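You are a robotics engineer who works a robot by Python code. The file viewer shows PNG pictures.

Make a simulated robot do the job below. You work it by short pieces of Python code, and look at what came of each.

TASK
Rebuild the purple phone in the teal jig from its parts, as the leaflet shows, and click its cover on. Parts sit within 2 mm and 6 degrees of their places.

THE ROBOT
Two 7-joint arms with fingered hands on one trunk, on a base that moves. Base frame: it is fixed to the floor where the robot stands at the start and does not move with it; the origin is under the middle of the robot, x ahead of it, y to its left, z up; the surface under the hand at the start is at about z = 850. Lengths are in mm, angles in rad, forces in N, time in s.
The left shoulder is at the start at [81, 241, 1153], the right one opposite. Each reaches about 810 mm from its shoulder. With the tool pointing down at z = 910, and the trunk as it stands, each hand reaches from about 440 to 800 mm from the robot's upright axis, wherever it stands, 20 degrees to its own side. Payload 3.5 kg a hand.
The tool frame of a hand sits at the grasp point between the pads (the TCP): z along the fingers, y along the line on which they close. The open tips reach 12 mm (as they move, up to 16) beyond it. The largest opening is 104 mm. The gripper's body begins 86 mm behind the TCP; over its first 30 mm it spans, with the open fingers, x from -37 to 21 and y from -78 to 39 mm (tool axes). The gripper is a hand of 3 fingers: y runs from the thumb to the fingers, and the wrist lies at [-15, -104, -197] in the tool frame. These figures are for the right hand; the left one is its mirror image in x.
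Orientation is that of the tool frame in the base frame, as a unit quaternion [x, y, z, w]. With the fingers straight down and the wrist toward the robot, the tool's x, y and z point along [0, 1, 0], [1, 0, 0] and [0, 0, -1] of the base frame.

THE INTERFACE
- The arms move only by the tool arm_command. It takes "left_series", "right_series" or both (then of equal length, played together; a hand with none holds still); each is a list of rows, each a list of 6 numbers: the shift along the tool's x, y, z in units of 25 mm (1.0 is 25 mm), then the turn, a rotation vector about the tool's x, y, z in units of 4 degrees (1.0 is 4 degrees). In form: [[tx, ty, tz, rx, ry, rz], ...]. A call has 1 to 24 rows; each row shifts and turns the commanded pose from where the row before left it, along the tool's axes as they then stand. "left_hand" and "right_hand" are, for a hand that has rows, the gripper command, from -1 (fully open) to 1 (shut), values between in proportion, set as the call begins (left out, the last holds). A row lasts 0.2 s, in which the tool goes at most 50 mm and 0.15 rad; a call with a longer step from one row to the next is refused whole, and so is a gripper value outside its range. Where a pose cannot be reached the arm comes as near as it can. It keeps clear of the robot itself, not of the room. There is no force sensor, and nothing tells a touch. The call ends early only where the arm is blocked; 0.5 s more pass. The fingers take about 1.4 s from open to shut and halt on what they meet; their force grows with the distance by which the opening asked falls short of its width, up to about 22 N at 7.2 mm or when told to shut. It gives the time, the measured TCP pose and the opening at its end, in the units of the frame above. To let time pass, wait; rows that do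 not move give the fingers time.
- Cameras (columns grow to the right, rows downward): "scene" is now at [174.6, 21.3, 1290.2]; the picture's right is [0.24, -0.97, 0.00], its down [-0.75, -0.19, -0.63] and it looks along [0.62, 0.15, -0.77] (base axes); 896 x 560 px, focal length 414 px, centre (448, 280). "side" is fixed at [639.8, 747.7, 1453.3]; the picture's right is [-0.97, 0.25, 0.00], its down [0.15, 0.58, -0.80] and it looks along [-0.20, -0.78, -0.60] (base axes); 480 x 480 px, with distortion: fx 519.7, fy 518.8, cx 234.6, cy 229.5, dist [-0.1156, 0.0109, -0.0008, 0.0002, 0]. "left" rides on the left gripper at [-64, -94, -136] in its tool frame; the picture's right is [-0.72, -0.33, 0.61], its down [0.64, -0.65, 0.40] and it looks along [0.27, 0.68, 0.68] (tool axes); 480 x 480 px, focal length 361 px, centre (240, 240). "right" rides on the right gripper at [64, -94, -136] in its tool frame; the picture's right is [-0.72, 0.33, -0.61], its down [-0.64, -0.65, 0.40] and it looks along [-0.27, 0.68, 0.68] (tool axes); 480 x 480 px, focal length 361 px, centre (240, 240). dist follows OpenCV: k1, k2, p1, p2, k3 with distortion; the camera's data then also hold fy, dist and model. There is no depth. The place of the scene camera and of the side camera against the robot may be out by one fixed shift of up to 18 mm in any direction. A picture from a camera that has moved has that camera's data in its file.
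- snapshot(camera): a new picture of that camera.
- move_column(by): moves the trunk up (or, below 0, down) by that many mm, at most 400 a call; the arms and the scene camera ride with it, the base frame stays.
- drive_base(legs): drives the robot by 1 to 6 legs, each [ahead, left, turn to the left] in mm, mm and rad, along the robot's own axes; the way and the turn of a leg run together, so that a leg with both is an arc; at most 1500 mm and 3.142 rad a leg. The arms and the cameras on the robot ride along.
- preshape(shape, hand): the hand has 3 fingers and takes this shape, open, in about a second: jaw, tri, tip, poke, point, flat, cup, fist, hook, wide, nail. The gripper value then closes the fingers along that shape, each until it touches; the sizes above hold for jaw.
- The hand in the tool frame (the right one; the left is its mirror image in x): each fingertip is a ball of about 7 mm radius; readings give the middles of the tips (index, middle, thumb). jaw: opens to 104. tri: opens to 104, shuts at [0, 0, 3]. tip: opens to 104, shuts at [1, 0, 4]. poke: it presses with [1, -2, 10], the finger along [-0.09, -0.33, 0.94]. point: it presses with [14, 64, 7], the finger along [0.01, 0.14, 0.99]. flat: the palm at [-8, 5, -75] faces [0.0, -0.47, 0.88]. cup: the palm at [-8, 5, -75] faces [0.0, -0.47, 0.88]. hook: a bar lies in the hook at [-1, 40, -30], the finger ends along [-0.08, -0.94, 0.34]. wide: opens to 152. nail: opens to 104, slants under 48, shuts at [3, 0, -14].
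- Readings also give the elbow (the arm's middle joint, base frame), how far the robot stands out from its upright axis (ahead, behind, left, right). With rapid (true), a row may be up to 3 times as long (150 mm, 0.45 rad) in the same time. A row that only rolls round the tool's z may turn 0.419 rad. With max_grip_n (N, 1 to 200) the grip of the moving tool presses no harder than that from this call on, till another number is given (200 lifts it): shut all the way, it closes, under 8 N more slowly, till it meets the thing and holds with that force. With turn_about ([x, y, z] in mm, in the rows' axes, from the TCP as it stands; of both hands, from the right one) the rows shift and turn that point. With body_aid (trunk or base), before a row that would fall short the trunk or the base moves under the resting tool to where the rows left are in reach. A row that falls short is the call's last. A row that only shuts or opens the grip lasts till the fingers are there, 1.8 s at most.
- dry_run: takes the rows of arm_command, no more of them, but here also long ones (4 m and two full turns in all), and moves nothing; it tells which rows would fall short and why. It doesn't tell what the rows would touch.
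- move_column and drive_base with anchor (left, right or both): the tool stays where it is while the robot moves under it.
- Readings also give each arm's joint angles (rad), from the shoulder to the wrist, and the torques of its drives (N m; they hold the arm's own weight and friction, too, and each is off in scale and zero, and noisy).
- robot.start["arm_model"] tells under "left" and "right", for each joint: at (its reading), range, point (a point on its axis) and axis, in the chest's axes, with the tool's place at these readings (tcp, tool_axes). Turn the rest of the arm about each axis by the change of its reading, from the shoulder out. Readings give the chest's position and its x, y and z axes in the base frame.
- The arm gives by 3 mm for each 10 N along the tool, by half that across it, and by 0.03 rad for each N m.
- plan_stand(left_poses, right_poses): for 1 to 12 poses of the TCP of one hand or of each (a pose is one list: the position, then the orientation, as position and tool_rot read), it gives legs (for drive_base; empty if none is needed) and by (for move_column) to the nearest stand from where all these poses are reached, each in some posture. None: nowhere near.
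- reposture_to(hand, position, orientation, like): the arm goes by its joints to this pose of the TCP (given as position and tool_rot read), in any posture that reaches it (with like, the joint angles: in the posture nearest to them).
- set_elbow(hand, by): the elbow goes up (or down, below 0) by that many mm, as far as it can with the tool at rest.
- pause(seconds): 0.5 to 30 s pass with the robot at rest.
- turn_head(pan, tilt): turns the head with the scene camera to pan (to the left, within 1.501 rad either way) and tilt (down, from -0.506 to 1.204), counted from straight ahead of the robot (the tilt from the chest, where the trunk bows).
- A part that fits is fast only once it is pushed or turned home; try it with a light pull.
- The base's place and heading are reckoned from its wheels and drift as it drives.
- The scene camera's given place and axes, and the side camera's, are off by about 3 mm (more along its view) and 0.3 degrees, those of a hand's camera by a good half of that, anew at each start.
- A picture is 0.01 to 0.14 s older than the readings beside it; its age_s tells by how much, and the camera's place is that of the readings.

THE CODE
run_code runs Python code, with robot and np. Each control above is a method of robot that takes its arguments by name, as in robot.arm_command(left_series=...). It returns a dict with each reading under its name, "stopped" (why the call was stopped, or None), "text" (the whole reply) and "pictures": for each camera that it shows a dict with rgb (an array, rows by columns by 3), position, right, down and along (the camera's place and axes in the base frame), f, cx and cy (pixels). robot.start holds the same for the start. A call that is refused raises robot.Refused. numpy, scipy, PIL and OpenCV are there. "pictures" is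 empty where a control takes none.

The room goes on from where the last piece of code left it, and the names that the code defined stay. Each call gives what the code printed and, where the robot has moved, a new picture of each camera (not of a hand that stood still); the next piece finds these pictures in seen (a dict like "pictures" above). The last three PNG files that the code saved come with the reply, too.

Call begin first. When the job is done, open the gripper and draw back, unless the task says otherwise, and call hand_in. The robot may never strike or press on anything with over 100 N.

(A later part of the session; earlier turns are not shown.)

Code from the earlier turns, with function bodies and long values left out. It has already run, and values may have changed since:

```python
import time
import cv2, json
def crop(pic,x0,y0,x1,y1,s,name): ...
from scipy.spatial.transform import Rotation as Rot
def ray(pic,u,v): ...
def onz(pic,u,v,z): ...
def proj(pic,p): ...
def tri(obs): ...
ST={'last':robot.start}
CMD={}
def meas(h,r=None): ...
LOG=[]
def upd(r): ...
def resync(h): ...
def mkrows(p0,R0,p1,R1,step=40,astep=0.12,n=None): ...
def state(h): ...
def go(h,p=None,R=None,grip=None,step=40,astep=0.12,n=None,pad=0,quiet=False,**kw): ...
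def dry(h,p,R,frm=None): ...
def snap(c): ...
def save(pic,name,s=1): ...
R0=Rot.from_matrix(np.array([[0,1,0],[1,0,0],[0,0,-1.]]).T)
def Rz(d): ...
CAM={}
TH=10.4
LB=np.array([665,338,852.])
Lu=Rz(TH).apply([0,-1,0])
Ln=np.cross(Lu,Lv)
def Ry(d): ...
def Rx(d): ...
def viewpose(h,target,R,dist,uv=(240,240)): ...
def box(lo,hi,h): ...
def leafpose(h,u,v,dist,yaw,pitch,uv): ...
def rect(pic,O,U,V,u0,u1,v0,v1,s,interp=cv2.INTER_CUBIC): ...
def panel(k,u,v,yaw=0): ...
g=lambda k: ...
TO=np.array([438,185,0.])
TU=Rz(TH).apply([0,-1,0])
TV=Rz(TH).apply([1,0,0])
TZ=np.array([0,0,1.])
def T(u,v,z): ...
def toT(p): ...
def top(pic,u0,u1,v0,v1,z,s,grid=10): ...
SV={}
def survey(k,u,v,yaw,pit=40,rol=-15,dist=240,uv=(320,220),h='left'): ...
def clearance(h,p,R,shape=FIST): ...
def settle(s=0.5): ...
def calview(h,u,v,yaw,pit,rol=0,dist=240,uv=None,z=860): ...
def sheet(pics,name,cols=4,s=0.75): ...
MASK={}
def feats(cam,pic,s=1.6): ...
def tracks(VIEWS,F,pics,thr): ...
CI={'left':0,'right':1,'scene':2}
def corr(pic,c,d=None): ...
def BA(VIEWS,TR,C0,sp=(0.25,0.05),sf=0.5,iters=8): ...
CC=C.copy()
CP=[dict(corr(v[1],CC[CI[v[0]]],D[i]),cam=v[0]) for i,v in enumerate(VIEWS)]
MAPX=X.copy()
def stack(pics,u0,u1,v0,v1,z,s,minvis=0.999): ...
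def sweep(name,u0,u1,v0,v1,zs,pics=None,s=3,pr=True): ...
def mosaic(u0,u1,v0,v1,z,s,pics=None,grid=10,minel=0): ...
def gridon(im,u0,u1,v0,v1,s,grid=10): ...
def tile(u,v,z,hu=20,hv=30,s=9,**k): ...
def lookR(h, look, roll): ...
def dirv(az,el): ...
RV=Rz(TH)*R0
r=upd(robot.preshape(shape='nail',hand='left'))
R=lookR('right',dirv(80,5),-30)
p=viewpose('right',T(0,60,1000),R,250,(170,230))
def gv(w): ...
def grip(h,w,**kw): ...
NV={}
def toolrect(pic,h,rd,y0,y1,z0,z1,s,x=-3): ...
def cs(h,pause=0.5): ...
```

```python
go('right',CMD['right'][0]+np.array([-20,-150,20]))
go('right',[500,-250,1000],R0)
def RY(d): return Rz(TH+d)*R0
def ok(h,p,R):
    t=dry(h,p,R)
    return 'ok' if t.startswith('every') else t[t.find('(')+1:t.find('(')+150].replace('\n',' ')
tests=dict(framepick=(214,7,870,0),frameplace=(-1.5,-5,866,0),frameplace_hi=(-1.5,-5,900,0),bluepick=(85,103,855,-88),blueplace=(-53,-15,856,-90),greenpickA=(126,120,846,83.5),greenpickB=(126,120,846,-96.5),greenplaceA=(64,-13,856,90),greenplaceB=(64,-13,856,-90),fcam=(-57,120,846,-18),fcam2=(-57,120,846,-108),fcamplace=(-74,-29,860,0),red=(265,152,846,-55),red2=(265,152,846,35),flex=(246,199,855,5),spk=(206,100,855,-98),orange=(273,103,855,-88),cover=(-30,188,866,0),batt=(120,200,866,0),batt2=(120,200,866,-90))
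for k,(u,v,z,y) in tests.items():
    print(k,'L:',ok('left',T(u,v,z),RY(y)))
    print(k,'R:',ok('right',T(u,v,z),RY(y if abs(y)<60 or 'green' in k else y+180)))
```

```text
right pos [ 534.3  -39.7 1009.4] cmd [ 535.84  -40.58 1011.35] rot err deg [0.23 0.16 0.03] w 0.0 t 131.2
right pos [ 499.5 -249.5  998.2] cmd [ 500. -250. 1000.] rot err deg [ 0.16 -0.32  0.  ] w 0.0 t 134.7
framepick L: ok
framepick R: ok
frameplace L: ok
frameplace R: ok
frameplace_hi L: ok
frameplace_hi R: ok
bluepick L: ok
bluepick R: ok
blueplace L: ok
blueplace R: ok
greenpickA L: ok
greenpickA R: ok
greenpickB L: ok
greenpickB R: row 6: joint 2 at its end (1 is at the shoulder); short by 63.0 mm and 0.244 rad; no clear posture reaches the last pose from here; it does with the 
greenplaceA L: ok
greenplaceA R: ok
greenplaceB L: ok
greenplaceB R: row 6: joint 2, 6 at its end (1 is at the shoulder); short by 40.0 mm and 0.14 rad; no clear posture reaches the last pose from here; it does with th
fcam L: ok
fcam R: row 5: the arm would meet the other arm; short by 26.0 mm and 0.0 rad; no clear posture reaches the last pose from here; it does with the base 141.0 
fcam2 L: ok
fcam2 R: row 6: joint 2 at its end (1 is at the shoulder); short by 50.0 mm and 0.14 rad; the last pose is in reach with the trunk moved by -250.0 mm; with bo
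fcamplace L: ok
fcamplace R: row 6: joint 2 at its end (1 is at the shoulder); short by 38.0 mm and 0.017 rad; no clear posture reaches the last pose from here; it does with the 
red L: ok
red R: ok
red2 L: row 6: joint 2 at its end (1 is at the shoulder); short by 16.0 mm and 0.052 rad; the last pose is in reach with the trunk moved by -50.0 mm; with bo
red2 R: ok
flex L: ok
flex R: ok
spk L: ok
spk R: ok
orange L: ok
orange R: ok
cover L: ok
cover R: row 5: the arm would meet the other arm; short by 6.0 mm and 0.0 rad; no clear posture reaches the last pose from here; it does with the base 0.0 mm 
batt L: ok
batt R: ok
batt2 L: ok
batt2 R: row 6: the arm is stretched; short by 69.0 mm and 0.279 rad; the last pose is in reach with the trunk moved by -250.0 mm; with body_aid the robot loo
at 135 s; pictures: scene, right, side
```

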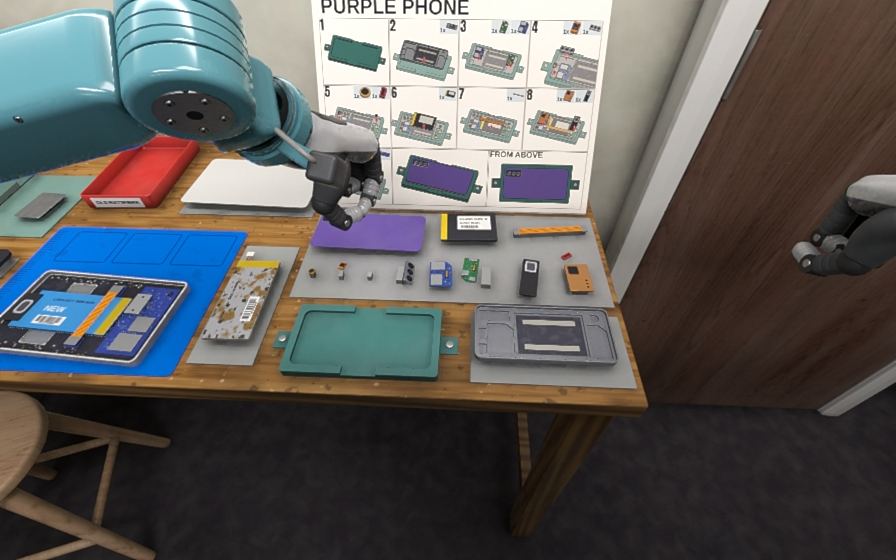

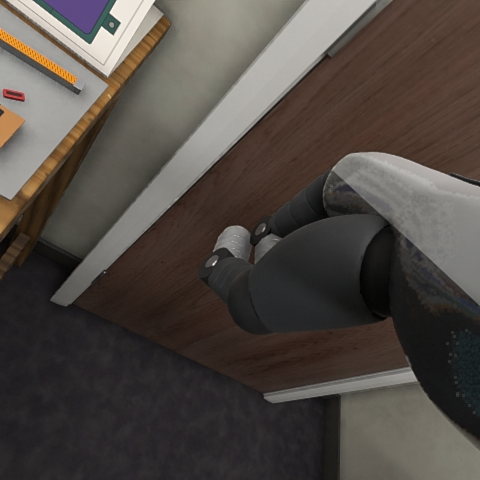

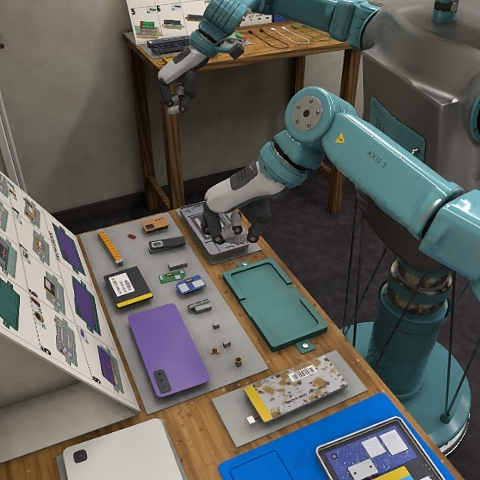

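```python
src=r'''
def H_of(pic,O,U,V,u0,v1,s):
    M=np.array([pic['right'],pic['down'],pic['along']]);K=np.array([[pic['f'],0,pic['cx']],[0,pic['f'],pic['cy']],[0,0,1.]])
    return K@M@np.c_[U/s,-V/s,O+u0*U+v1*V-pic['position']]
def warp(pic,img,O,U,V,b,s,fl=cv2.INTER_CUBIC):
    H=H_of(pic,O,U,V,b[0],b[3],s);w=int(round((b[1]-b[0])*s));h=int(round((b[3]-b[2])*s))
    out=cv2.warpPerspective(img,H,(w,h),flags=fl|cv2.WARP_INVERSE_MAP)
    if img.ndim==2:
        zz=H[2,0]*np.arange(w)[None]+H[2,1]*np.arange(h)[:,None]+H[2,2];out=out*(zz>20)
    return out
def pmask(p):
    if 'mask' in p: return p['mask']
    m=np.full(p['rgb'].shape[:2],255,np.uint8);m[:3]=0;m[-3:]=0;m[:,:3]=0;m[:,-3:]=0
    if p['cam']!='scene' and p.get('rd',{p['cam']+'_shape':'fist'})[p['cam']+'_shape']=='fist': m&=MASK[p['cam']]
    elif p['cam']!='scene': m&=BODY[p['cam']]
    return m
class Pose:
    def __init__(s,p=(0,0,0),R=None): s.p=np.array(p,float);s.R=R if R is not None else Rot.identity()
    def __mul__(s,o): return Pose(s.p+s.R.apply(o.p),s.R*o.R)
    def inv(s): return Pose(-s.R.inv().apply(s.p),s.R.inv())
    def __call__(s,x): return s.R.apply(x)+s.p
    def __repr__(s):
        t=TP.inv()*s;e=t.R.as_euler('ZYX',degrees=True)
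        return 'u %.2f v %.2f z %.2f yaw %.2f rotV %.2f rotU %.2f'%(*t.p,*e)
def tpose(u,v,z,yaw=0,rv=0,ru=0): return TP*Pose([u,v,z],Rot.from_euler('ZYX',[yaw,rv,ru],degrees=True))
def tvec(P_):
    t=TP.inv()*P_;return np.r_[t.p,t.R.as_euler('ZYX',degrees=True)]
def xpic(pic,Pz):
    q=dict(pic);q['position']=Pz(pic['position'])
    for k in('right','down','along'):q[k]=Pz.R.apply(pic[k])
    return q
EX,EY,EZ=np.eye(3)
class Obj:
    # layers: (z,[rects or polygons]) in the object's own frame; refs are kept in that frame
    def __init__(s,name,pose,layers,refs,half=2.5,stride=2.0,sc=4,minE=3.0,outline=None):
        s.name=name;s.pose=pose;s.half=half;s.sc=sc;s.stride=stride;s.minE=minE;s.outline=outline or []
        s.refs=[xpic(dict(p,mask=pmask(p)),pose.inv()) for p in refs if p['cam']!='scene'];s.setlayers(layers)
    def setlayers(s,layers):
        s.L=[]
        for z,rs in layers:
            pts=np.vstack([np.array([[x,y] for x in np.arange(r[0],r[1]+1e-6,s.stride) for y in np.arange(r[2],r[3]+1e-6,s.stride)]) for r in rs])
            m=s.half+6;b=(np.floor(pts[:,0].min()-m),np.ceil(pts[:,0].max()+m),np.floor(pts[:,1].min()-m),np.ceil(pts[:,1].max()+m))
            s.L.append((z,b,np.unique(np.round(np.c_[(pts[:,0]-b[0])*s.sc,(b[3]-pts[:,1])*s.sc]).astype(int),axis=0)))
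    def ref(s,z,b,cp=None,sig=0.3):
        c=np.array([(b[0]+b[1])/2,(b[2]+b[3])/2,z]);num=0;den=0
        d0=EZ if cp is None else (cp-c)/np.linalg.norm(cp-c)
        for p in s.refs:
            d=p['position']-c;L=np.linalg.norm(d);a=np.arccos(np.clip(d@d0/L,-1,1))
            mm=warp(p,p['mask'],EZ*z,EX,EY,b,s.sc,cv2.INTER_NEAREST)>0
            if not mm.any():continue
            mm=mm.astype(np.float32)
            w=cv2.blur(cv2.erode(mm,np.ones((13,13))),(13,13))*mm*(1/(1+(a/sig)**2)**3*(240/L)**3)
            num=num+w[...,None]*warp(p,p['rgb'],EZ*z,EX,EY,b,s.sc);den=den+w
        if np.isscalar(den): return None,None
        return (num/(den[...,None]+1e-12)).astype(np.float32),den>1e-6
    def match(s,q,rad,cache,minncc):
        out=[];h=int(round(s.half*s.sc));r=int(np.ceil(rad*s.sc))+1;mk=pmask(q)
        yy,xx=np.mgrid[-r:r+1,-r:r+1];pen=0.03*(xx**2+yy**2)/r**2
        for li,(z,b,pts) in enumerate(s.L):
            cm=warp(q,mk,EZ*z,EX,EY,b,s.sc,cv2.INTER_NEAREST)>0
            if not cm.any():continue
            if li not in cache:
                ref,rm=s.ref(z,b,q['position'])
                if ref is None: cache[li]=None
                else:
                    g=cv2.GaussianBlur(ref,(0,0),0.3*s.sc);gx=cv2.Sobel(g,-1,1,0)/8*s.sc;gy=-cv2.Sobel(g,-1,0,1)/8*s.sc
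                    cache[li]=(cv2.GaussianBlur(ref,(0,0),0.15*s.sc),cv2.erode(rm.astype(np.uint8),np.ones((2*h+3,2*h+3))),[cv2.blur((a*c).mean(2),(2*h-3,2*h-3)) for a,c in((gx,gx),(gx,gy),(gy,gy))])
            if cache[li] is None: continue
            ref,rm,Tn=cache[li];cm=cv2.erode(cm.astype(np.uint8),np.ones((2*h+1,2*h+1)))
            cur=cv2.GaussianBlur(warp(q,q['rgb'],EZ*z,EX,EY,b,s.sc).astype(np.float32),(0,0),0.2*s.sc)
            for x,y in pts:
                if not(rm[y,x] and cm[y,x]):continue
                S_=np.array([[Tn[0][y,x],Tn[1][y,x]],[Tn[1][y,x],Tn[2][y,x]]]);tr=S_[0,0]+S_[1,1]
                if tr<s.minE**2:continue
                m=cv2.matchTemplate(cur[y-h-r:y+h+r+1,x-h-r:x+h+r+1],ref[y-h:y+h+1,x-h:x+h+1],cv2.TM_CCOEFF_NORMED)
                j,i=np.unravel_index((m-pen).argmax(),m.shape)
                if m[j,i]<minncc or min(i,j)==0 or max(i,j)==2*r:continue
                g=np.array([m[j,i+1]-m[j,i-1],m[j+1,i]-m[j-1,i]])/2;hxy=(m[j+1,i+1]+m[j-1,i-1]-m[j+1,i-1]-m[j-1,i+1])/4
                Hh=-np.array([[m[j,i+1]+m[j,i-1]-2*m[j,i],hxy],[hxy,m[j+1,i]+m[j-1,i]-2*m[j,i]]]);d=np.linalg.solve(Hh+np.eye(2)*(0.05*abs(np.trace(Hh))+1e-6),g).clip(-1,1)
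                ev,V_=np.linalg.eigh(S_/tr);ev=np.maximum(ev-0.04,0)
                Wt=(V_*np.sqrt(ev)).T*min(1,np.sqrt(0.08/max(1-m[j,i],1e-3)))
                out.append(([b[0]+x/s.sc,b[3]-y/s.sc,z],[b[0]+(x+i-r+d[0])/s.sc,b[3]-(y+j-r+d[1])/s.sc,z],Wt))
        return out
def dpose(x): return Pose(x[:3],Rot.from_rotvec(np.radians(x[3:])))
def _res(Ms,Dl):
    # Ms: X(n,3) object, o(n,3), d(n,3) rays; Dl maps rays into the object
    X,o,d,Wt=Ms;o=Dl(o);d=Dl.R.apply(d);Y=o+d*((X[:,2]-o[:,2])/d[:,2])[:,None]
    return np.einsum('nij,nj->ni',Wt,(Y-X)[:,:2])
def _irls(f,sig,cc,x=None):
    x=np.zeros(6) if x is None else x;sig=np.array(sig,float)
    for c in cc:
        r=f(x);w=1/(1+(np.linalg.norm(r,axis=1)/c)**2)/0.35
        J=np.stack([((f(x+1e-3*e)-r)/1e-3*w[:,None]).ravel() for e in np.eye(6)],1)
        H=J.T@J+np.diag(1/sig**2);x=x-np.linalg.solve(H,J.T@(r*w[:,None]).ravel()+x/sig**2)
    return x,np.linalg.norm(f(x),axis=1),np.sqrt(np.diag(np.linalg.inv(H)))
def fit(ob,pics,guess=None,sig=(5,5,3,3,3,6),rads=(3,1.5,0.8),minncc=0.75,pr=True,keep=True):
    g=guess or ob.pose;x=np.zeros(6);ca=[{} for p in pics]
    for rad in rads:
        cur=g*dpose(x);A=[];cnt=[]
        for p,c in zip(pics,ca):
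            q=xpic(p,cur.inv());m=ob.match(q,rad,c,minncc);cnt.append(len(m))
            for X,Y,Wt in m: A.append((X,dpose(x)(q['position']),dpose(x).R.apply(np.array(Y)-q['position']),Wt))
        if len(A)<4: print(ob.name,'too few matches',cnt);return None
        Ms=[np.array(a) for a in zip(*A)]
        x,e,sd=_irls(lambda y:_res(Ms,dpose(y).inv()),sig,np.geomspace(rad*1.5,max(0.25,rad/5),8),x)
    out=g*dpose(x)
    if keep: ob.pose=out
    if pr:print(ob.name,out,'| n',cnt,'inl %d med %.2f'%((e<0.3).sum(),np.median(e)),'sd',sd)
    return out
def reg(pic,obs=None,rads=(2.5,1.0),pr=False):
    obs=obs or STATIC;M=np.array([pic['right'],pic['down'],pic['along']]).T;Cp=Pose(pic['position'],Rot.from_matrix(M))
    mid=Pose([0,0,120]);x=np.zeros(6);ca=[{} for o in obs]
    Dw=lambda y:Cp*mid*dpose(y)*mid.inv()*Cp.inv()
    for rad in rads:
        S_=[];cnt=[]
        for o,c in zip(obs,ca):
            q=xpic(pic,o.pose.inv()*Dw(x));m=o.match(q,rad,c,0.8);cnt.append(len(m))
            if not m:continue
            back=Dw(x).inv()*o.pose
            S_.append((o,[np.array([a[0] for a in m]),np.tile(pic['position'],(len(m),1)),back.R.apply(np.array([a[1] for a in m])-q['position']),np.array([a[2] for a in m])]))
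        if sum(cnt)<8: print('reg: too few',cnt);return pic
        x,e,sd=_irls(lambda y:np.vstack([_res(Ms,o.pose.inv()*Dw(y)) for o,Ms in S_]),(1,1,1,.12,.12,.12),np.geomspace(rad*1.5,max(0.25,rad/5),6),x)
    q=xpic(pic,Dw(x));q['fix']=Dw(x)
    if pr:print('reg',pic['cam'],x,'n',cnt,'inl %d med %.2f'%((e<0.3).sum(),np.median(e)),'sd',sd[:3])
    return q
'''
open('vis.py','w').write(src);exec(src)
TP=Pose(TO,Rot.from_matrix(np.array([TU,TV,TZ]).T))
BODY={}
m=np.full((480,480),255,np.uint8);cv2.fillPoly(m,[np.array([[0,175],[100,150],[150,160],[160,230],[215,300],[215,400],[180,410],[80,350],[70,420],[0,475]])],0)
BODY['left']=m;BODY['right']=m[:,::-1].copy()
zs=np.arange(846,876,0.25)
for n,b in dict(oldb=(-185,-145,20,100),oldb2=(-180,-150,40,70),tabL=(-112,-96,-18,8),tabR=(94,112,-18,8),woodL=(-128,-117,60,200),woodF=(130,300,-68,-57),woodFL=(-200,-100,-68,-35),woodB=(0,200,244,250)).items():
    try: sweep(n,*b,zs)
    except Exception as ex: print(n,ex)
save(mosaic(-260,330,-80,260,849,2.4,grid=20),'a.png')
```

```text
code16:22: RuntimeWarning: invalid value encountered in scalar divide
  A=np.array(A);n=len(A);sc.append(((A.sum(0)**2).sum()-n)/(n*n-n))
code16:22: RuntimeWarning: divide by zero encountered in scalar divide
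  A=np.array(A);n=len(A);sc.append(((A.sum(0)**2).sum()-n)/(n*n-n))
oldb 1 z=846.00 ncc nan
oldb2 6 z=865.25 ncc 0.90
tabL 7 z=853.75 ncc 0.68
tabR 10 z=853.75 ncc 0.78
woodL 3 z=850.75 ncc 0.61
woodF 2 z=849.00 ncc 0.96
woodFL 1 z=846.25 ncc nan
woodB 1 z=846.25 ncc nan
at 135 s; pictures: a.png
```

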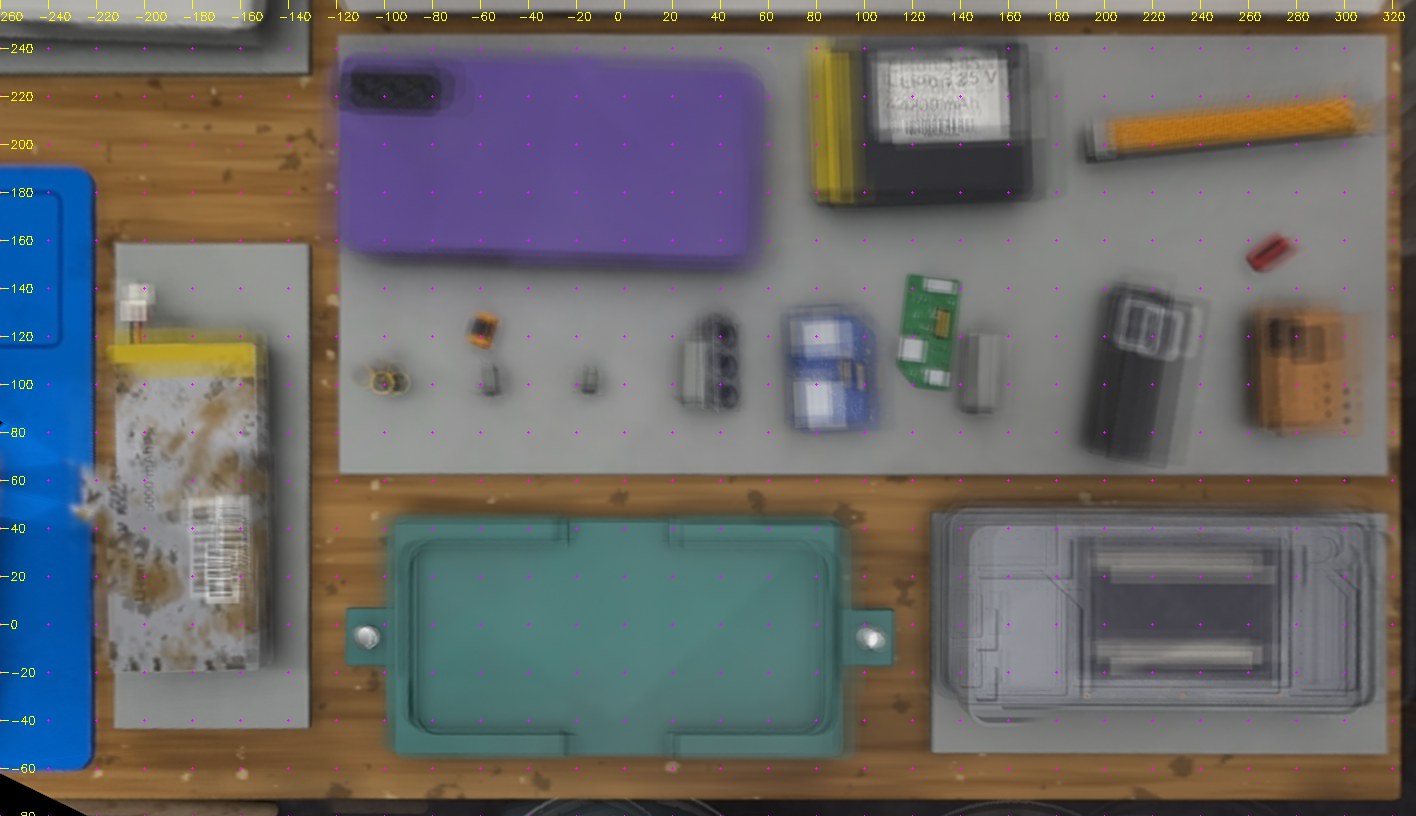

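```python
d=(MAPX-LB)@Ln;sel=(abs(d)<12)&(MAPX[:,2]>870)
A=MAPX[sel];c=A.mean(0)
for _ in range(4):
    c=A.mean(0);n=np.linalg.svd(A-c)[2][2];n*=np.sign(n@Ln);r_=(A-c)@n;A=A[abs(r_)<max(0.5,2*r_.std())]
print(len(A),n,((A-c)@n).std(),(c-LB)@Ln)
lu=np.cross([0,0,1],n);lu/=np.linalg.norm(lu);lv=np.cross(n,lu);LO=LB+n*((c-LB)@n)
print(lu,Lu)
LEAF=Obj('leaf',Pose(LO,Rot.from_matrix(np.array([lu,lv,n]).T)),[(0,[(10,410,8,100)])],CP,half=5,stride=9,sc=2,minE=5)
WORLD=Obj('world',TP,[(848.7,[(-120,120,-68,-60)]),(848.7,[(124,312,-68,-60)]),(848.7,[(-124,120,52,57)]),(848.7,[(124,312,53,57)]),(848.7,[(102,122,14,50),(102,122,-55,-24)]),(848.7,[(-125,-104,12,50),(-125,-104,-55,-22)]),(848.7,[(-126,-122,60,230)]),(848.7,[(-210,-136,166,220)]),
  (850.5,[(-116,312,62.5,62.5)]),(850.5,[(-117.5,-117.5,64,140)]),(850.5,[(316,316,64,240)]),(850.5,[(128,316,-53,-53),(316,316,-50,40),(128,128,-50,-40)]),(850.5,[(-131,-131,-42,158),(-210,-132,-42.5,-42.5)]),
  (851.5,[(100,112,-17,7)]),(851.5,[(-116,-104,-17,7)]),
  (861,[(-92,-20,43.5,43.5),(18,90,43.5,43.5),(-92,-20,-53.7,-53.7),(18,90,-53.7,-53.7),(-93,-93,-52,44),(90,90,-52,44)]),
  (865.25,[(-200,-154,-12,110)])],CP,half=3.5,stride=4,sc=3,minE=1.5)
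STATIC=[WORLD,LEAF]
FRAME=Obj('frame',tpose(214.25,7.15,860,-0.15),[(3.0,[(-31,49,-28,28)]),(5.0,[(-28,-28,-33.7,-33.7),(9,9,-33.7,-33.7),(46,46,-33.7,-33.7),(-28,-28,33.7,33.7),(9,9,33.7,33.7),(46,46,33.7,33.7)]),(4.5,[(-77,-35,-33,33),(54,76,-32,32)])],CP,half=3,stride=3,minE=2)
for k,cam in(('jig','left'),('p1','left'),('p2','left'),('frame','left'),('frameR','right')):
    t0=time.time();p=corr(SV[k],CC[CI[cam]]);p['cam']=cam
    q=reg(p,pr=True)
    if 'frame' in k: fit(FRAME,[q],keep=False)
    print(time.time()-t0)
```

```text
341 [-0.85 -0.16  0.5 ] 0.21042207638058266 1.4977705493900166
[ 0.18 -0.98  0.  ] [ 0.18 -0.98  0.  ]
reg left [ 0.13  0.36  0.43 -0.04 -0.1   0.  ] n [667, 5] inl 609 med 0.05 sd [0.11 0.15 0.05]
6.3903326988220215
reg left [-0.85 -0.29  0.68 -0.03  0.01  0.03] n [530, 50] inl 557 med 0.05 sd [0.12 0.11 0.06]
5.170877695083618
reg left [-1.29 -0.89 -0.03  0.09 -0.05  0.03] n [395, 63] inl 442 med 0.07 sd [0.15 0.11 0.06]
5.577031135559082
reg left [ 0.44 -0.19  0.41  0.04 -0.03  0.02] n [526, 15] inl 524 med 0.06 sd [0.13 0.13 0.06]
frame u 214.20 v 7.23 z 860.10 yaw -0.07 rotV 0.01 rotU 0.26 | n [517] inl 506 med 0.04 sd [0.05 0.03 0.16 0.38 0.21 0.04]
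9.570525169372559
reg right [-0.93 -1.3  -0.79  0.05 -0.04  0.  ] n [341, 0] inl 320 med 0.06 sd [0.24 0.2  0.19]
frame u 214.31 v 7.20 z 860.22 yaw -0.11 rotV -0.13 rotU -0.04 | n [645] inl 633 med 0.03 sd [0.05 0.02 0.19 0.23 0.14 0.03]
10.01511549949646
at 135 s; pictures: none, as the robot has not moved
```

```python
def prof(ob,z,axis,c,a0,a1,w=3,s=10,kind='edge',cp=None):
    b=(c-w,c+w,a0,a1) if axis=='u' else (a0,a1,c-w,c+w)
    sc=ob.sc;ob.sc=s;im,_=ob.ref(z,b,cp);ob.sc=sc
    g=im.mean(2);p=g.mean(0) if axis=='u' else g.mean(1)[::-1]
    x=c-w+np.arange(len(p))/s+(0 if axis=='u' else 1/s)
    return x,p
def ext(x,p,kind):
    y={'min':-p,'max':p,'up':np.gradient(p),'down':-np.gradient(p)}[kind];k=y[1:-1].argmax()+1
    return x[k]+(x[1]-x[0])*0.5*(y[k-1]-y[k+1])/(y[k-1]-2*y[k]+y[k+1])
def E(ob,z,axis,c,a0,a1,kind,w=1.5): return round(float(ext(*prof(ob,z,axis,c,a0,a1,w),kind)),2)
print('frame rim bright u',E(FRAME,9.3,'u',-81.5,-20,20,'max'),E(FRAME,9.3,'u',81.5,-20,20,'max'))
print('frame inner u',E(FRAME,9.3,'u',-80.8,-20,20,'down'),E(FRAME,9.3,'u',80.8,-20,20,'up'))
print('frame outer u',E(FRAME,9.3,'u',-82.3,-20,20,'up',1),E(FRAME,9.3,'u',82.3,-20,20,'down',1))
for a in(-70,40): print('frame v',a,E(FRAME,9.3,'v',-37,a,a+30,'down'),E(FRAME,9.3,'v',37,a,a+30,'up'),'outer',E(FRAME,9.3,'v',-38.7,a,a+30,'up',1),E(FRAME,9.3,'v',38.7,a,a+30,'down',1))
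print('jig u',E(WORLD,861,'u',-84.2,-30,20,'down'),E(WORLD,861,'u',81.3,-30,20,'up'),'outer',E(WORLD,861,'u',-93,-45,-25,'up'),E(WORLD,861,'u',90,-45,-25,'down'))
for a in(-70,35): print('jig v',a,E(WORLD,861,'v',-44,a,a+35,'down'),E(WORLD,861,'v',34,a,a+35,'up'))
print('notch',E(WORLD,861,'u',-21.5,35,42,'down'),E(WORLD,861,'u',18.7,35,42,'up'))
PK={}
for k,(u0,u1,v0,v1) in dict(cam=(-75.9,-39.5,16.8,32.4),blue=(-67.1,-35.6,-33.9,12.8),red=(-77.2,-68.7,-11.2,5.4),fcam=(-77.2,-68.7,-30.6,-17.1),batt=(-33.3,51.2,-30.4,30.3),green=(54.8,77.5,-31.6,15.1),coin=(61,71.6,20.1,30.9)).items():
    mu=(u0+u1)/2;mv=(v0+v1)/2;hu=min((u1-u0)/4,8) if k!='coin' else 1;hv=min((v1-v0)/4,8) if k!='coin' else 1
    e=[E(FRAME,4.5,'u',u0,mv-hv,mv+hv,'min',0.9),E(FRAME,4.5,'u',u1,mv-hv,mv+hv,'min',0.9),E(FRAME,4.5,'v',v0,mu-hu,mu+hu,'min',0.9),E(FRAME,4.5,'v',v1,mu-hu,mu+hu,'min',0.9)]
    PK[k]=((e[0]+e[1])/2,(e[2]+e[3])/2,e[1]-e[0],e[3]-e[2]);print(k,e,np.round(PK[k],2))
def oview(ob,z,b,s,cp=None,grid=10,sig=0.3):
    sc=ob.sc;ob.sc=s;im,_=ob.ref(z,b,cp,sig);ob.sc=sc
    return gridon(im.clip(0,255).astype(np.uint8),*b,s,grid)
save(np.hstack([oview(FRAME,4.5,(-85,-30,-42,42),12),oview(FRAME,4.5,(40,85,-42,42),12)]),'a.png')
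```

```text
frame rim bright u -81.67 81.29
frame inner u -80.97 80.68
frame outer u -82.38 82.06
frame v -70 -37.08 37.05 outer -38.5 38.58
frame v 40 -37.19 37.06 outer -38.59 38.48
jig u -84.41 81.29 outer -92.93 89.87
jig v -70 -44.02 34.01
jig v 35 -44.31 33.92
notch -21.73 18.67
cam [-76.26, -39.62, 16.84, 32.43] [-57.94  24.64  36.64  15.59]
blue [-67.22, -35.6, -33.88, 12.86] [-51.41 -10.51  31.62  46.74]
red [-77.26, -68.72, -11.26, 5.35] [-72.99  -2.96   8.54  16.61]
fcam [-77.34, -68.73, -30.76, -17.26] [-73.04 -24.01   8.61  13.5 ]
batt [-33.61, 51.35, -30.32, 30.37] [ 8.87  0.03 84.96 60.69]
green [54.83, 77.47, -31.56, 15.2] [66.15 -8.18 22.64 46.76]
coin [60.93, 71.43, 20.34, 30.6] [66.18 25.47 10.5  10.26]
at 135 s; pictures: a.png
```

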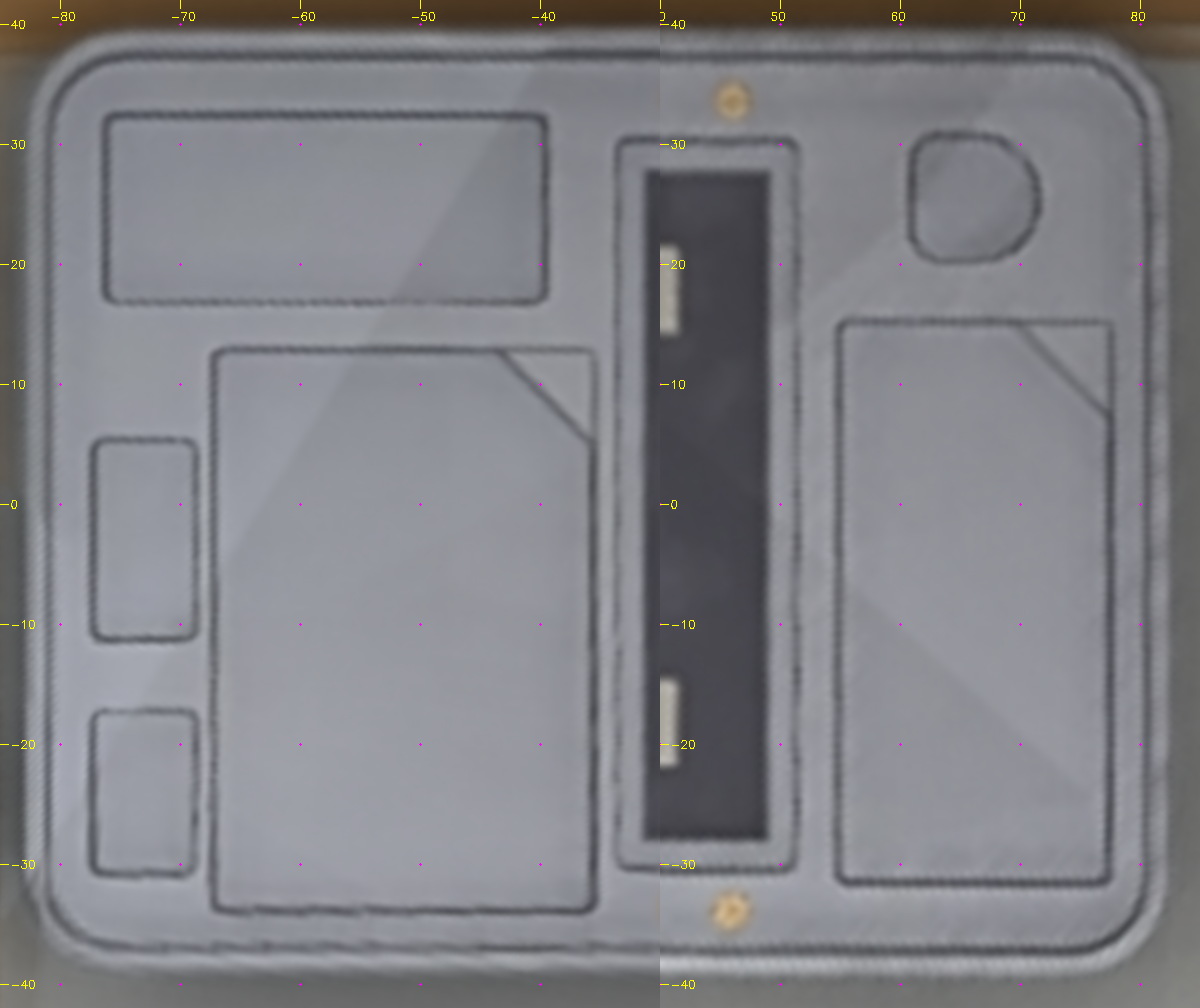

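```python
def watch(tg,az,el,roll=-45,dist=250,uv=(140,200),do=True,minz=875):
    R=lookR('right',dirv(TH+az,el),roll);p=viewpose('right',tg,R,dist,uv)
    cl,cz=clearance('right',p,R);p0,Ra=CMD['right'];dr=(Ra.inv()*R).as_rotvec()
    for s in np.linspace(0,1,8)[1:]:
        a,b=clearance('right',p0+(p-p0)*s,Ra*Rot.from_rotvec(dr*s));cl=min(cl,a);cz=min(cz,b)
    o=ok('right',p,R)
    if not do or o!='ok' or cl<15 or cz<minz: print('watch',az,el,roll,toT(p),'clear',round(cl),round(cz),o);return False
    go('right',p,R,quiet=True);return True
go('left',T(100,20,960),RY(0))
r=upd(robot.preshape(shape='jaw',hand='left'))
go('left',T(215.7,7.1,900),RY(-0.15))
r=grip('left',84);print(r['left_grip_width'],r['left_fingertips'])
for az in(90,70):
  for roll in(-75,-45): watch(T(215,7,870),az,15,roll,do=False)
```

```text
left pos [476.1  89.3 958.8] cmd [475.72  90.25 960.  ] rot err deg [ 0.29 -0.54  0.31] w 0.0 t 135.7
left pos [484.4 -25.1 897.2] cmd [483.92 -25.87 900.  ] rot err deg [0.15 0.18 0.14] w 96.7 t 138.0
83.1 [[-6.4, 48.7, 4.3], [11.0, 49.7, 4.1], [-0.6, -49.5, 3.1]]
watch 90 15 -75 [270.1   80.49 927.4 ] clear 147 910 ok
watch 90 15 -45 [281.03  91.24 886.57] clear 97 871 row 6: the arm is stretched; short by 17.0 mm and 0.157 rad; the last pose is in reach with the trunk moved by -150.0 mm; with body_aid the robot loo
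watch 70 15 -75 [291.91  57.22 927.4 ] clear 180 910 ok
watch 70 15 -45 [305.86  63.57 886.57] clear 151 871 ok
at 139 s; pictures: scene, left, side
```

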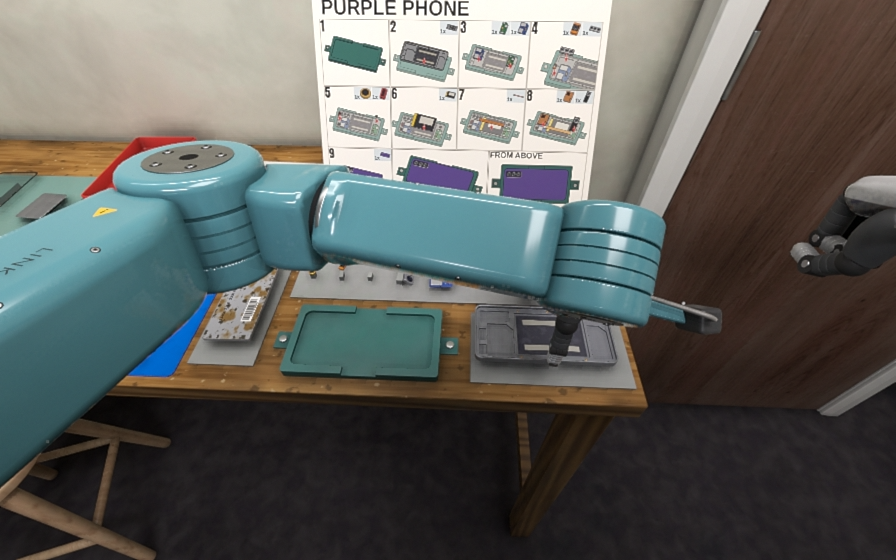

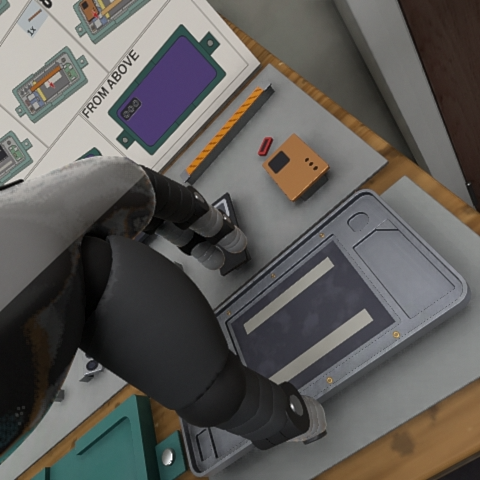

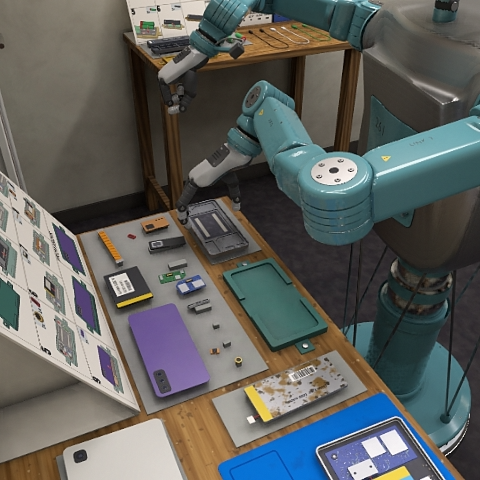

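```python
def tool(h='left',r=None): return Pose(*meas(h,r))
def rel(Pt):
    e=(Pt.R*RY(0).inv());e=(TP.R.inv()*e*TP.R).as_euler('ZYX',degrees=True)
    return np.r_[toT(Pt.p),e]
for i in range(3):
    settle(0.5);print(rel(tool()),ST['last']['chest position'])
print('cmd',rel(Pose(*CMD['left'])))
watch(T(215,7,870),85,15,-70,dist=260)
settle(1);print(rel(tool()),ST['last']['chest position'])
def both(pr=True,doreg=True):
    a=cs('left');b=cs('right',0)
    if doreg: a=reg(a,pr=pr);b=reg(b,pr=pr)
    return a,b
def truetool(a,h='left'): return a.get('fix',Pose())*tool(h,a['rd'])
a,b=both();print(rel(truetool(a)))
def side(pic,c,axis,hw,z0,z1,s,grid=10):
    # vertical plane through c=(u,v), along 'u' or 'v'
    if axis=='v': return gridon(rect(pic,T(c[0],0,0),TV,TZ,c[1]-hw,c[1]+hw,z0,z1,s),c[1]-hw,c[1]+hw,z0,z1,s,grid)
    return gridon(rect(pic,T(0,c[1],0),TU,TZ,c[0]-hw,c[0]+hw,z0,z1,s),c[0]-hw,c[0]+hw,z0,z1,s,grid)
save(side(b,(216,7),'v',75,840,930,8),'a.png')
```

```text
[214.63   7.78 897.1   -0.1    0.09  -0.07] [62.1, -0.2, 1155.7]
[214.71   7.67 897.1   -0.1    0.09  -0.07] [62.1, -0.2, 1155.7]
[214.71   7.67 897.1   -0.1    0.09  -0.07] [62.1, -0.2, 1155.7]
cmd [215.7    7.1  900.    -0.15   0.     0.  ]
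[214.79   7.55 897.3   -0.1    0.09  -0.07] [60.8, -0.0, 1156.3]
reg left [ 1.49  0.23 -1.63  0.02  0.13 -0.01] n [190, 105] inl 253 med 0.05 sd [0.14 0.11 0.09]
reg right [-0.34 -0.39  1.14  0.05  0.06 -0.01] n [393, 140] inl 402 med 0.13 sd [0.06 0.07 0.08]
[216.25   5.76 897.34  -0.15  -0.01  -0.14]
at 146 s; pictures: scene, right, side, a.png
```

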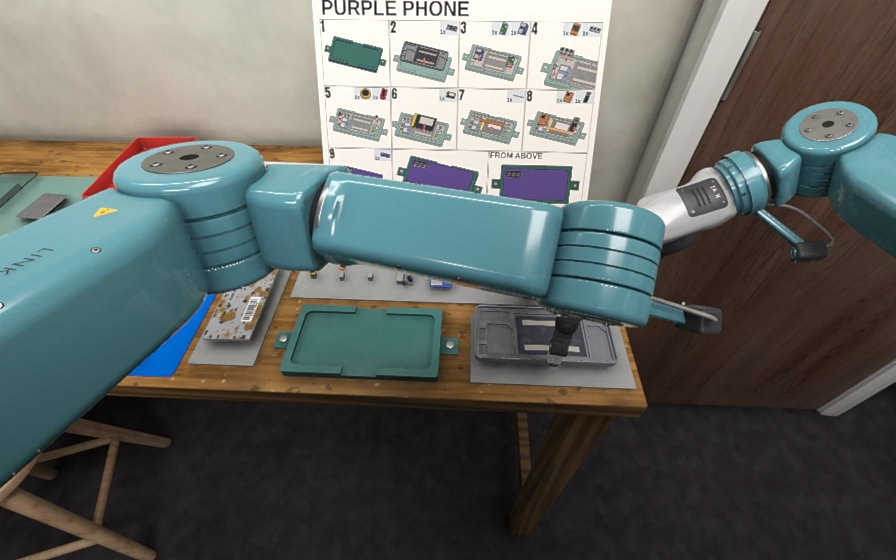

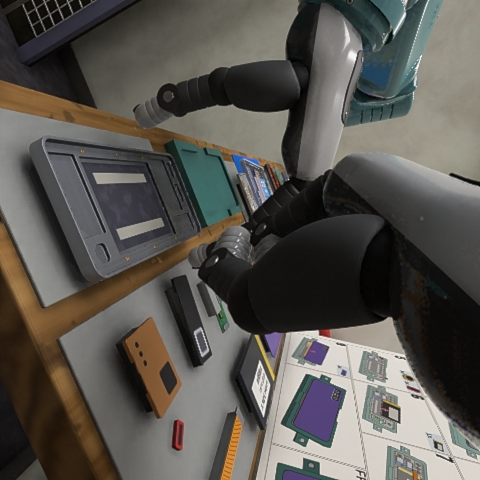

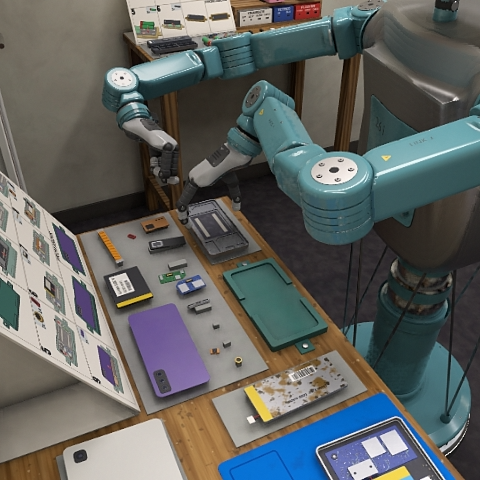

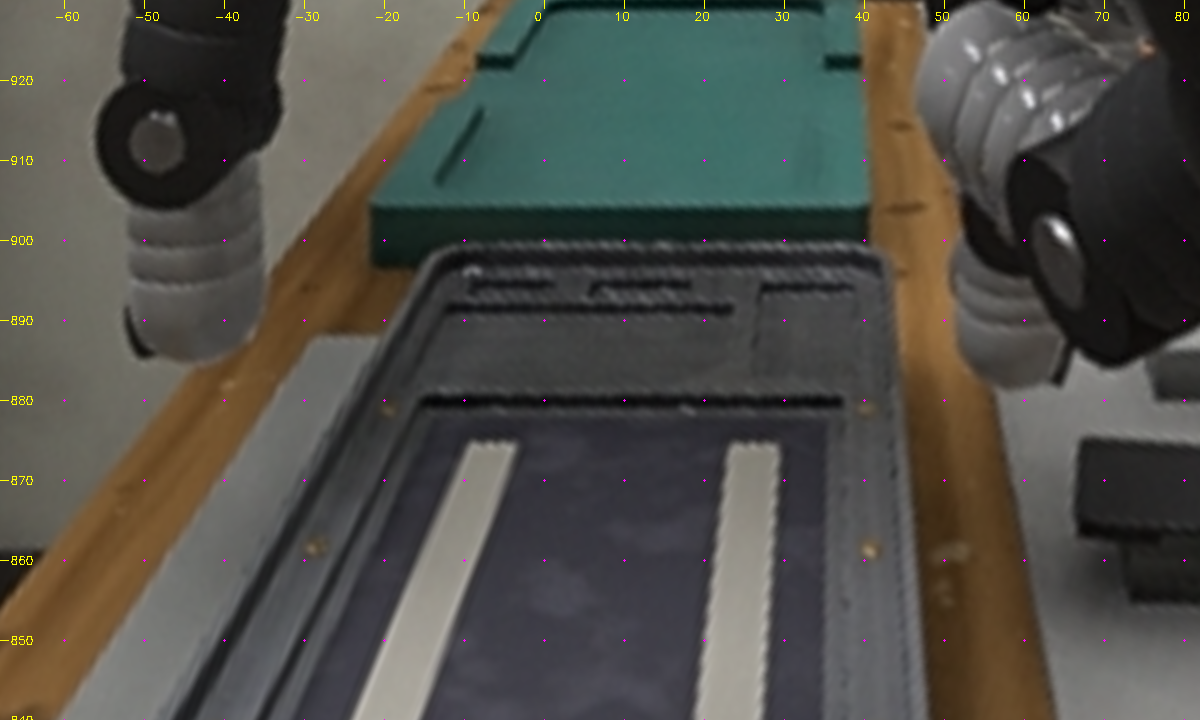

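```python
def mv(du=0,dv=0,dz=0,dyaw=0,h='left',about=None,step=8,**kw):
    p,R=CMD[h];p=p+du*TU+dv*TV+dz*TZ
    if dyaw:
        c=p if about is None else about
        p=c+Rz(dyaw).apply(p-c);R=Rz(dyaw)*R
    return go(h,p,R,step=step,quiet=True,**kw)
def mvd(Dl,h='left',step=8,**kw):
    n=Dl*Pose(*CMD[h]);return go(h,n.p,n.R,step=step,astep=0.05,quiet=True,**kw)
def tt(pr=True):
    a=reg(cs('left'));t=truetool(a)
    if pr:print('true',rel(t),'read',rel(tool())[:3],'cmd',rel(Pose(*CMD['left']))[:3],'w',ST['last']['left_grip_width'])
    return a,t
def toward(tg,t,**kw):
    # move so that the true tool t comes to the pose tg
    p,R=CMD['left'];return go('left',p+tg.p-t.p,tg.R*t.R.inv()*R,quiet=True,**{'step':8,'astep':0.05,**kw})
grip('left',80.5)
watch(T(215,7,870),85,15,-70,dist=270,uv=(110,170))
a,t=tt()
toward(Pose(T(215.7,5.0,885),RY(-0.15)),t)
a,t=tt()
b=reg(cs('right',0))
save(side(b,(216,7),'v',75,840,910,8),'a.png')
```

```text
true [216.28   5.82 897.34  -0.14   0.    -0.14] read [214.89   7.53 897.3 ] cmd [215.7   7.1 900. ] w 82.1
true [215.62   7.07 883.21  -0.06  -0.06  -0.1 ] read [215.07   8.52 884.  ] cmd [215.12   6.28 887.66] w 82.1
at 150 s; pictures: scene, right, left, side, a.png
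```

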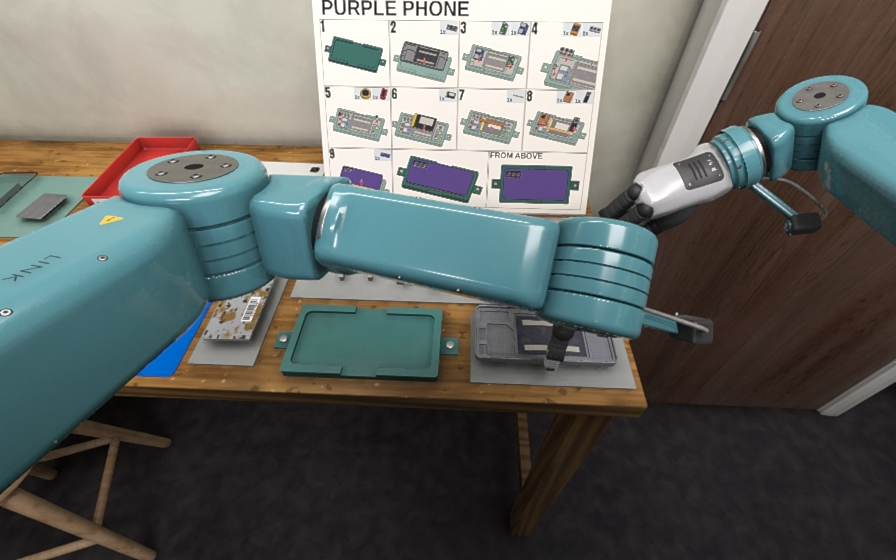

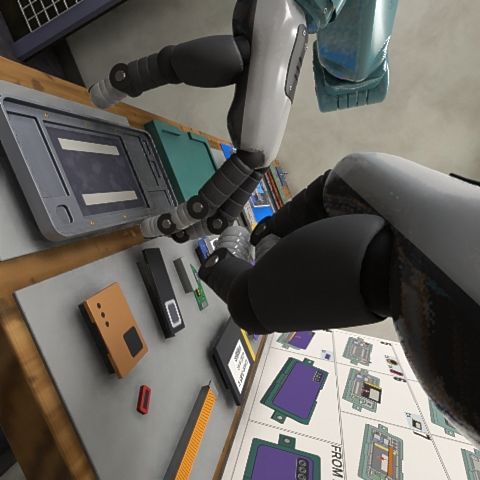

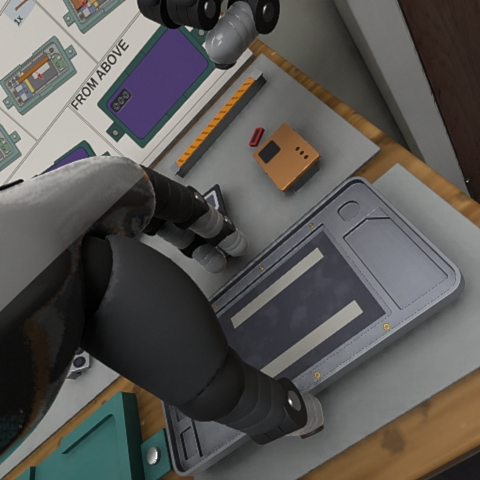

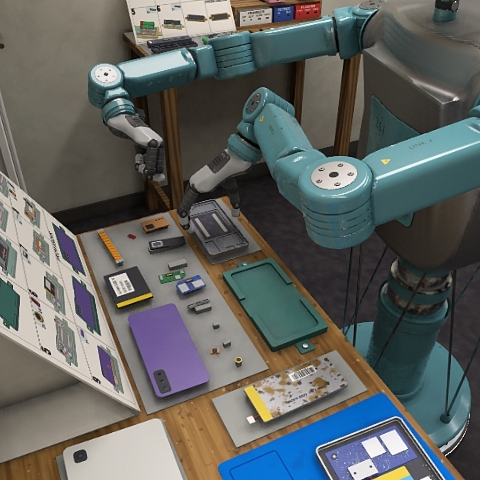

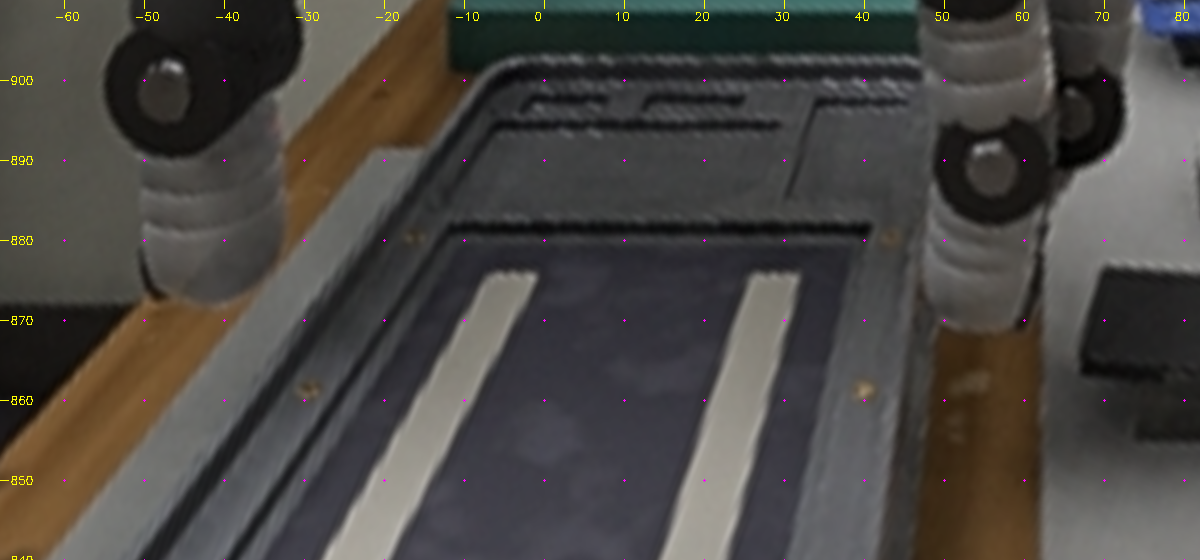

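```python
mv(dz=10)
def show(tag):
    a=reg(cs('left'),rads=(2.5,));t=truetool(a);c=rel(Pose(*CMD['left']));r=rel(tool())
    print(tag,'cmd',c[:3],'true-cmd',rel(t)-c,'read-cmd',(r-c)[:3],ST['last']['chest position'])
show('up')
for d in[(0,0,-1),(0,0,-1),(0,0,-2),(0,0,1),(0,0,1),(0.5,0,0),(0.5,0,0),(1,0,0),(-0.5,0,0),(-0.5,0,0),(-1,0,0),(0,0.5,0),(0,1,0),(0,-0.5,0),(0,-1,0),(0,-1,0)]:
    mv(*d);show(str(d))
print(ST['last']['text'])
```

```text
up cmd [215.12   6.28 897.66] true-cmd [ 1.05 -0.34 -1.66  0.06  0.04 -0.24] read-cmd [ 0.75  1.58 -1.66] [61.8, 0.1, 1155.4]
(0, 0, -1) cmd [215.12   6.28 896.66] true-cmd [ 0.48 -1.76 -3.07  0.09  0.01 -0.31] read-cmd [-0.69  0.42 -2.36] [61.8, 0.1, 1155.4]
(0, 0, -1) cmd [215.12   6.28 895.66] true-cmd [ 1.21 -0.38 -3.14  0.05 -0.02 -0.21] read-cmd [-0.08  1.53 -2.66] [61.8, 0.1, 1155.4]
(0, 0, -2) cmd [215.12   6.28 893.66] true-cmd [ 1.26 -0.67 -1.99  0.06 -0.   -0.29] read-cmd [ 0.41  1.44 -1.76] [61.8, 0.1, 1155.4]
(0, 0, 1) cmd [215.12   6.28 894.66] true-cmd [ 0.37 -0.14 -1.72  0.05  0.01 -0.26] read-cmd [-0.8   2.58 -2.06] [61.8, 0.1, 1155.4]
(0, 0, 1) cmd [215.12   6.28 895.66] true-cmd [ 0.08 -0.19 -2.21  0.05 -0.03 -0.26] read-cmd [-0.41  0.27 -2.46] [61.8, 0.1, 1155.4]
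(0.5, 0, 0) cmd [215.62   6.28 895.66] true-cmd [-0.42 -0.18 -2.24  0.05 -0.03 -0.26] read-cmd [-0.91  0.27 -2.46] [61.8, 0.1, 1155.4]
(0.5, 0, 0) cmd [216.12   6.28 895.66] true-cmd [-1.22 -0.67 -2.67  0.1   0.03 -0.3 ] read-cmd [-1.25  1.15 -2.36] [61.8, 0.1, 1155.4]
(1, 0, 0) cmd [217.12   6.28 895.66] true-cmd [ 1.3  -1.25 -1.96  0.04 -0.   -0.26] read-cmd [-0.23  1.09 -1.76] [61.8, 0.1, 1155.4]
(-0.5, 0, 0) cmd [216.62   6.28 895.66] true-cmd [ 1.67 -1.09 -2.02  0.04  0.03 -0.24] read-cmd [ 0.19  1.2  -1.76] [61.8, 0.1, 1155.4]
(-0.5, 0, 0) cmd [216.12   6.28 895.66] true-cmd [ 0.53  0.12 -2.67  0.15 -0.04 -0.36] read-cmd [-0.39  1.4  -1.76] [61.8, 0.1, 1155.4]
(-1, 0, 0) cmd [215.12   6.28 895.66] true-cmd [ 0.6  -0.93 -3.39  0.15 -0.02 -0.38] read-cmd [-0.82  1.36 -2.46] [61.8, 0.1, 1155.4]
(0, 0.5, 0) cmd [215.12   6.78 895.66] true-cmd [ 0.63 -1.32 -3.34  0.15 -0.02 -0.38] read-cmd [-0.8   0.96 -2.46] [61.8, 0.1, 1155.4]
(0, 1, 0) cmd [215.12   7.78 895.66] true-cmd [ 0.61 -0.36 -1.74 -0.03  0.07 -0.33] read-cmd [-0.04  1.34 -1.36] [61.8, 0.1, 1155.4]
(0, -0.5, 0) cmd [215.12   7.28 895.66] true-cmd [ 0.47  0.05 -1.88 -0.04  0.07 -0.33] read-cmd [-0.16  1.76 -1.46] [61.8, 0.1, 1155.4]
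(0, -1, 0) cmd [215.12   6.28 895.66] true-cmd [ 1.76 -1.62 -1.57  0.08  0.02 -0.21] read-cmd [ 0.97  0.01 -2.46] [61.8, 0.1, 1155.4]
(0, -1, 0) cmd [215.12   5.28 895.66] true-cmd [ 2.44  0.36 -4.32  0.04  0.05 -0.25] read-cmd [ 1.15  1.49 -3.56] [61.8, 0.1, 1155.4]
clock: 165.9
left_position: [483.7, -26.5, 892.1]
left_tool_rot: [0.641, 0.768, 0.0, -0.001]
left_grip_width: 82.1
left_shape: jaw
left_fingertips: [[-6.2, 48.1, 4.4], [11.4, 47.7, 5.4], [-0.4, -49.0, 3.0]]
left_joint angles: [1.522, 0.129, -1.557, 1.803, 0.724, -1.766, 1.773]
left_joint torques: [12.42, -2.13, 6.11, 2.24, -0.51, -0.1, 0.19]
left_elbow: [377.0, 252.7, 1086.7]
right_position: [594.5, -77.6, 937.1]
right_tool_rot: [-0.278, 0.925, 0.223, 0.135]
right_grip_width: 0.0
right_shape: fist
right_fingertips: [[4.9, -6.2, -57.0], [-11.5, -6.9, -58.0], [19.5, 17.9, -18.4]]
right_joint angles: [1.51, 0.321, -1.258, 0.682, 2.311, -1.518, -2.011]
right_joint torques: [16.16, 0.28, 4.15, 0.48, 0.83, -0.13, 0.23]
right_elbow: [370.9, -308.9, 1092.5]
trunk travel left (down, up): [-250.0, 504.0]
robot x, y, heading: [-1.2, 1.0, -0.005]
stands out: [690.0, 240.0, 309.0, 379.0]
chest position: [61.8, 0.1, 1155.4]
chest axes: [[0.9853, 0.0, -0.1709], [0.0, 1.0, 0.0], [0.1709, 0.0, 0.9853]]
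head pan, tilt: [0.222, 0.848]
at 166 s; pictures: scene, left, side
```

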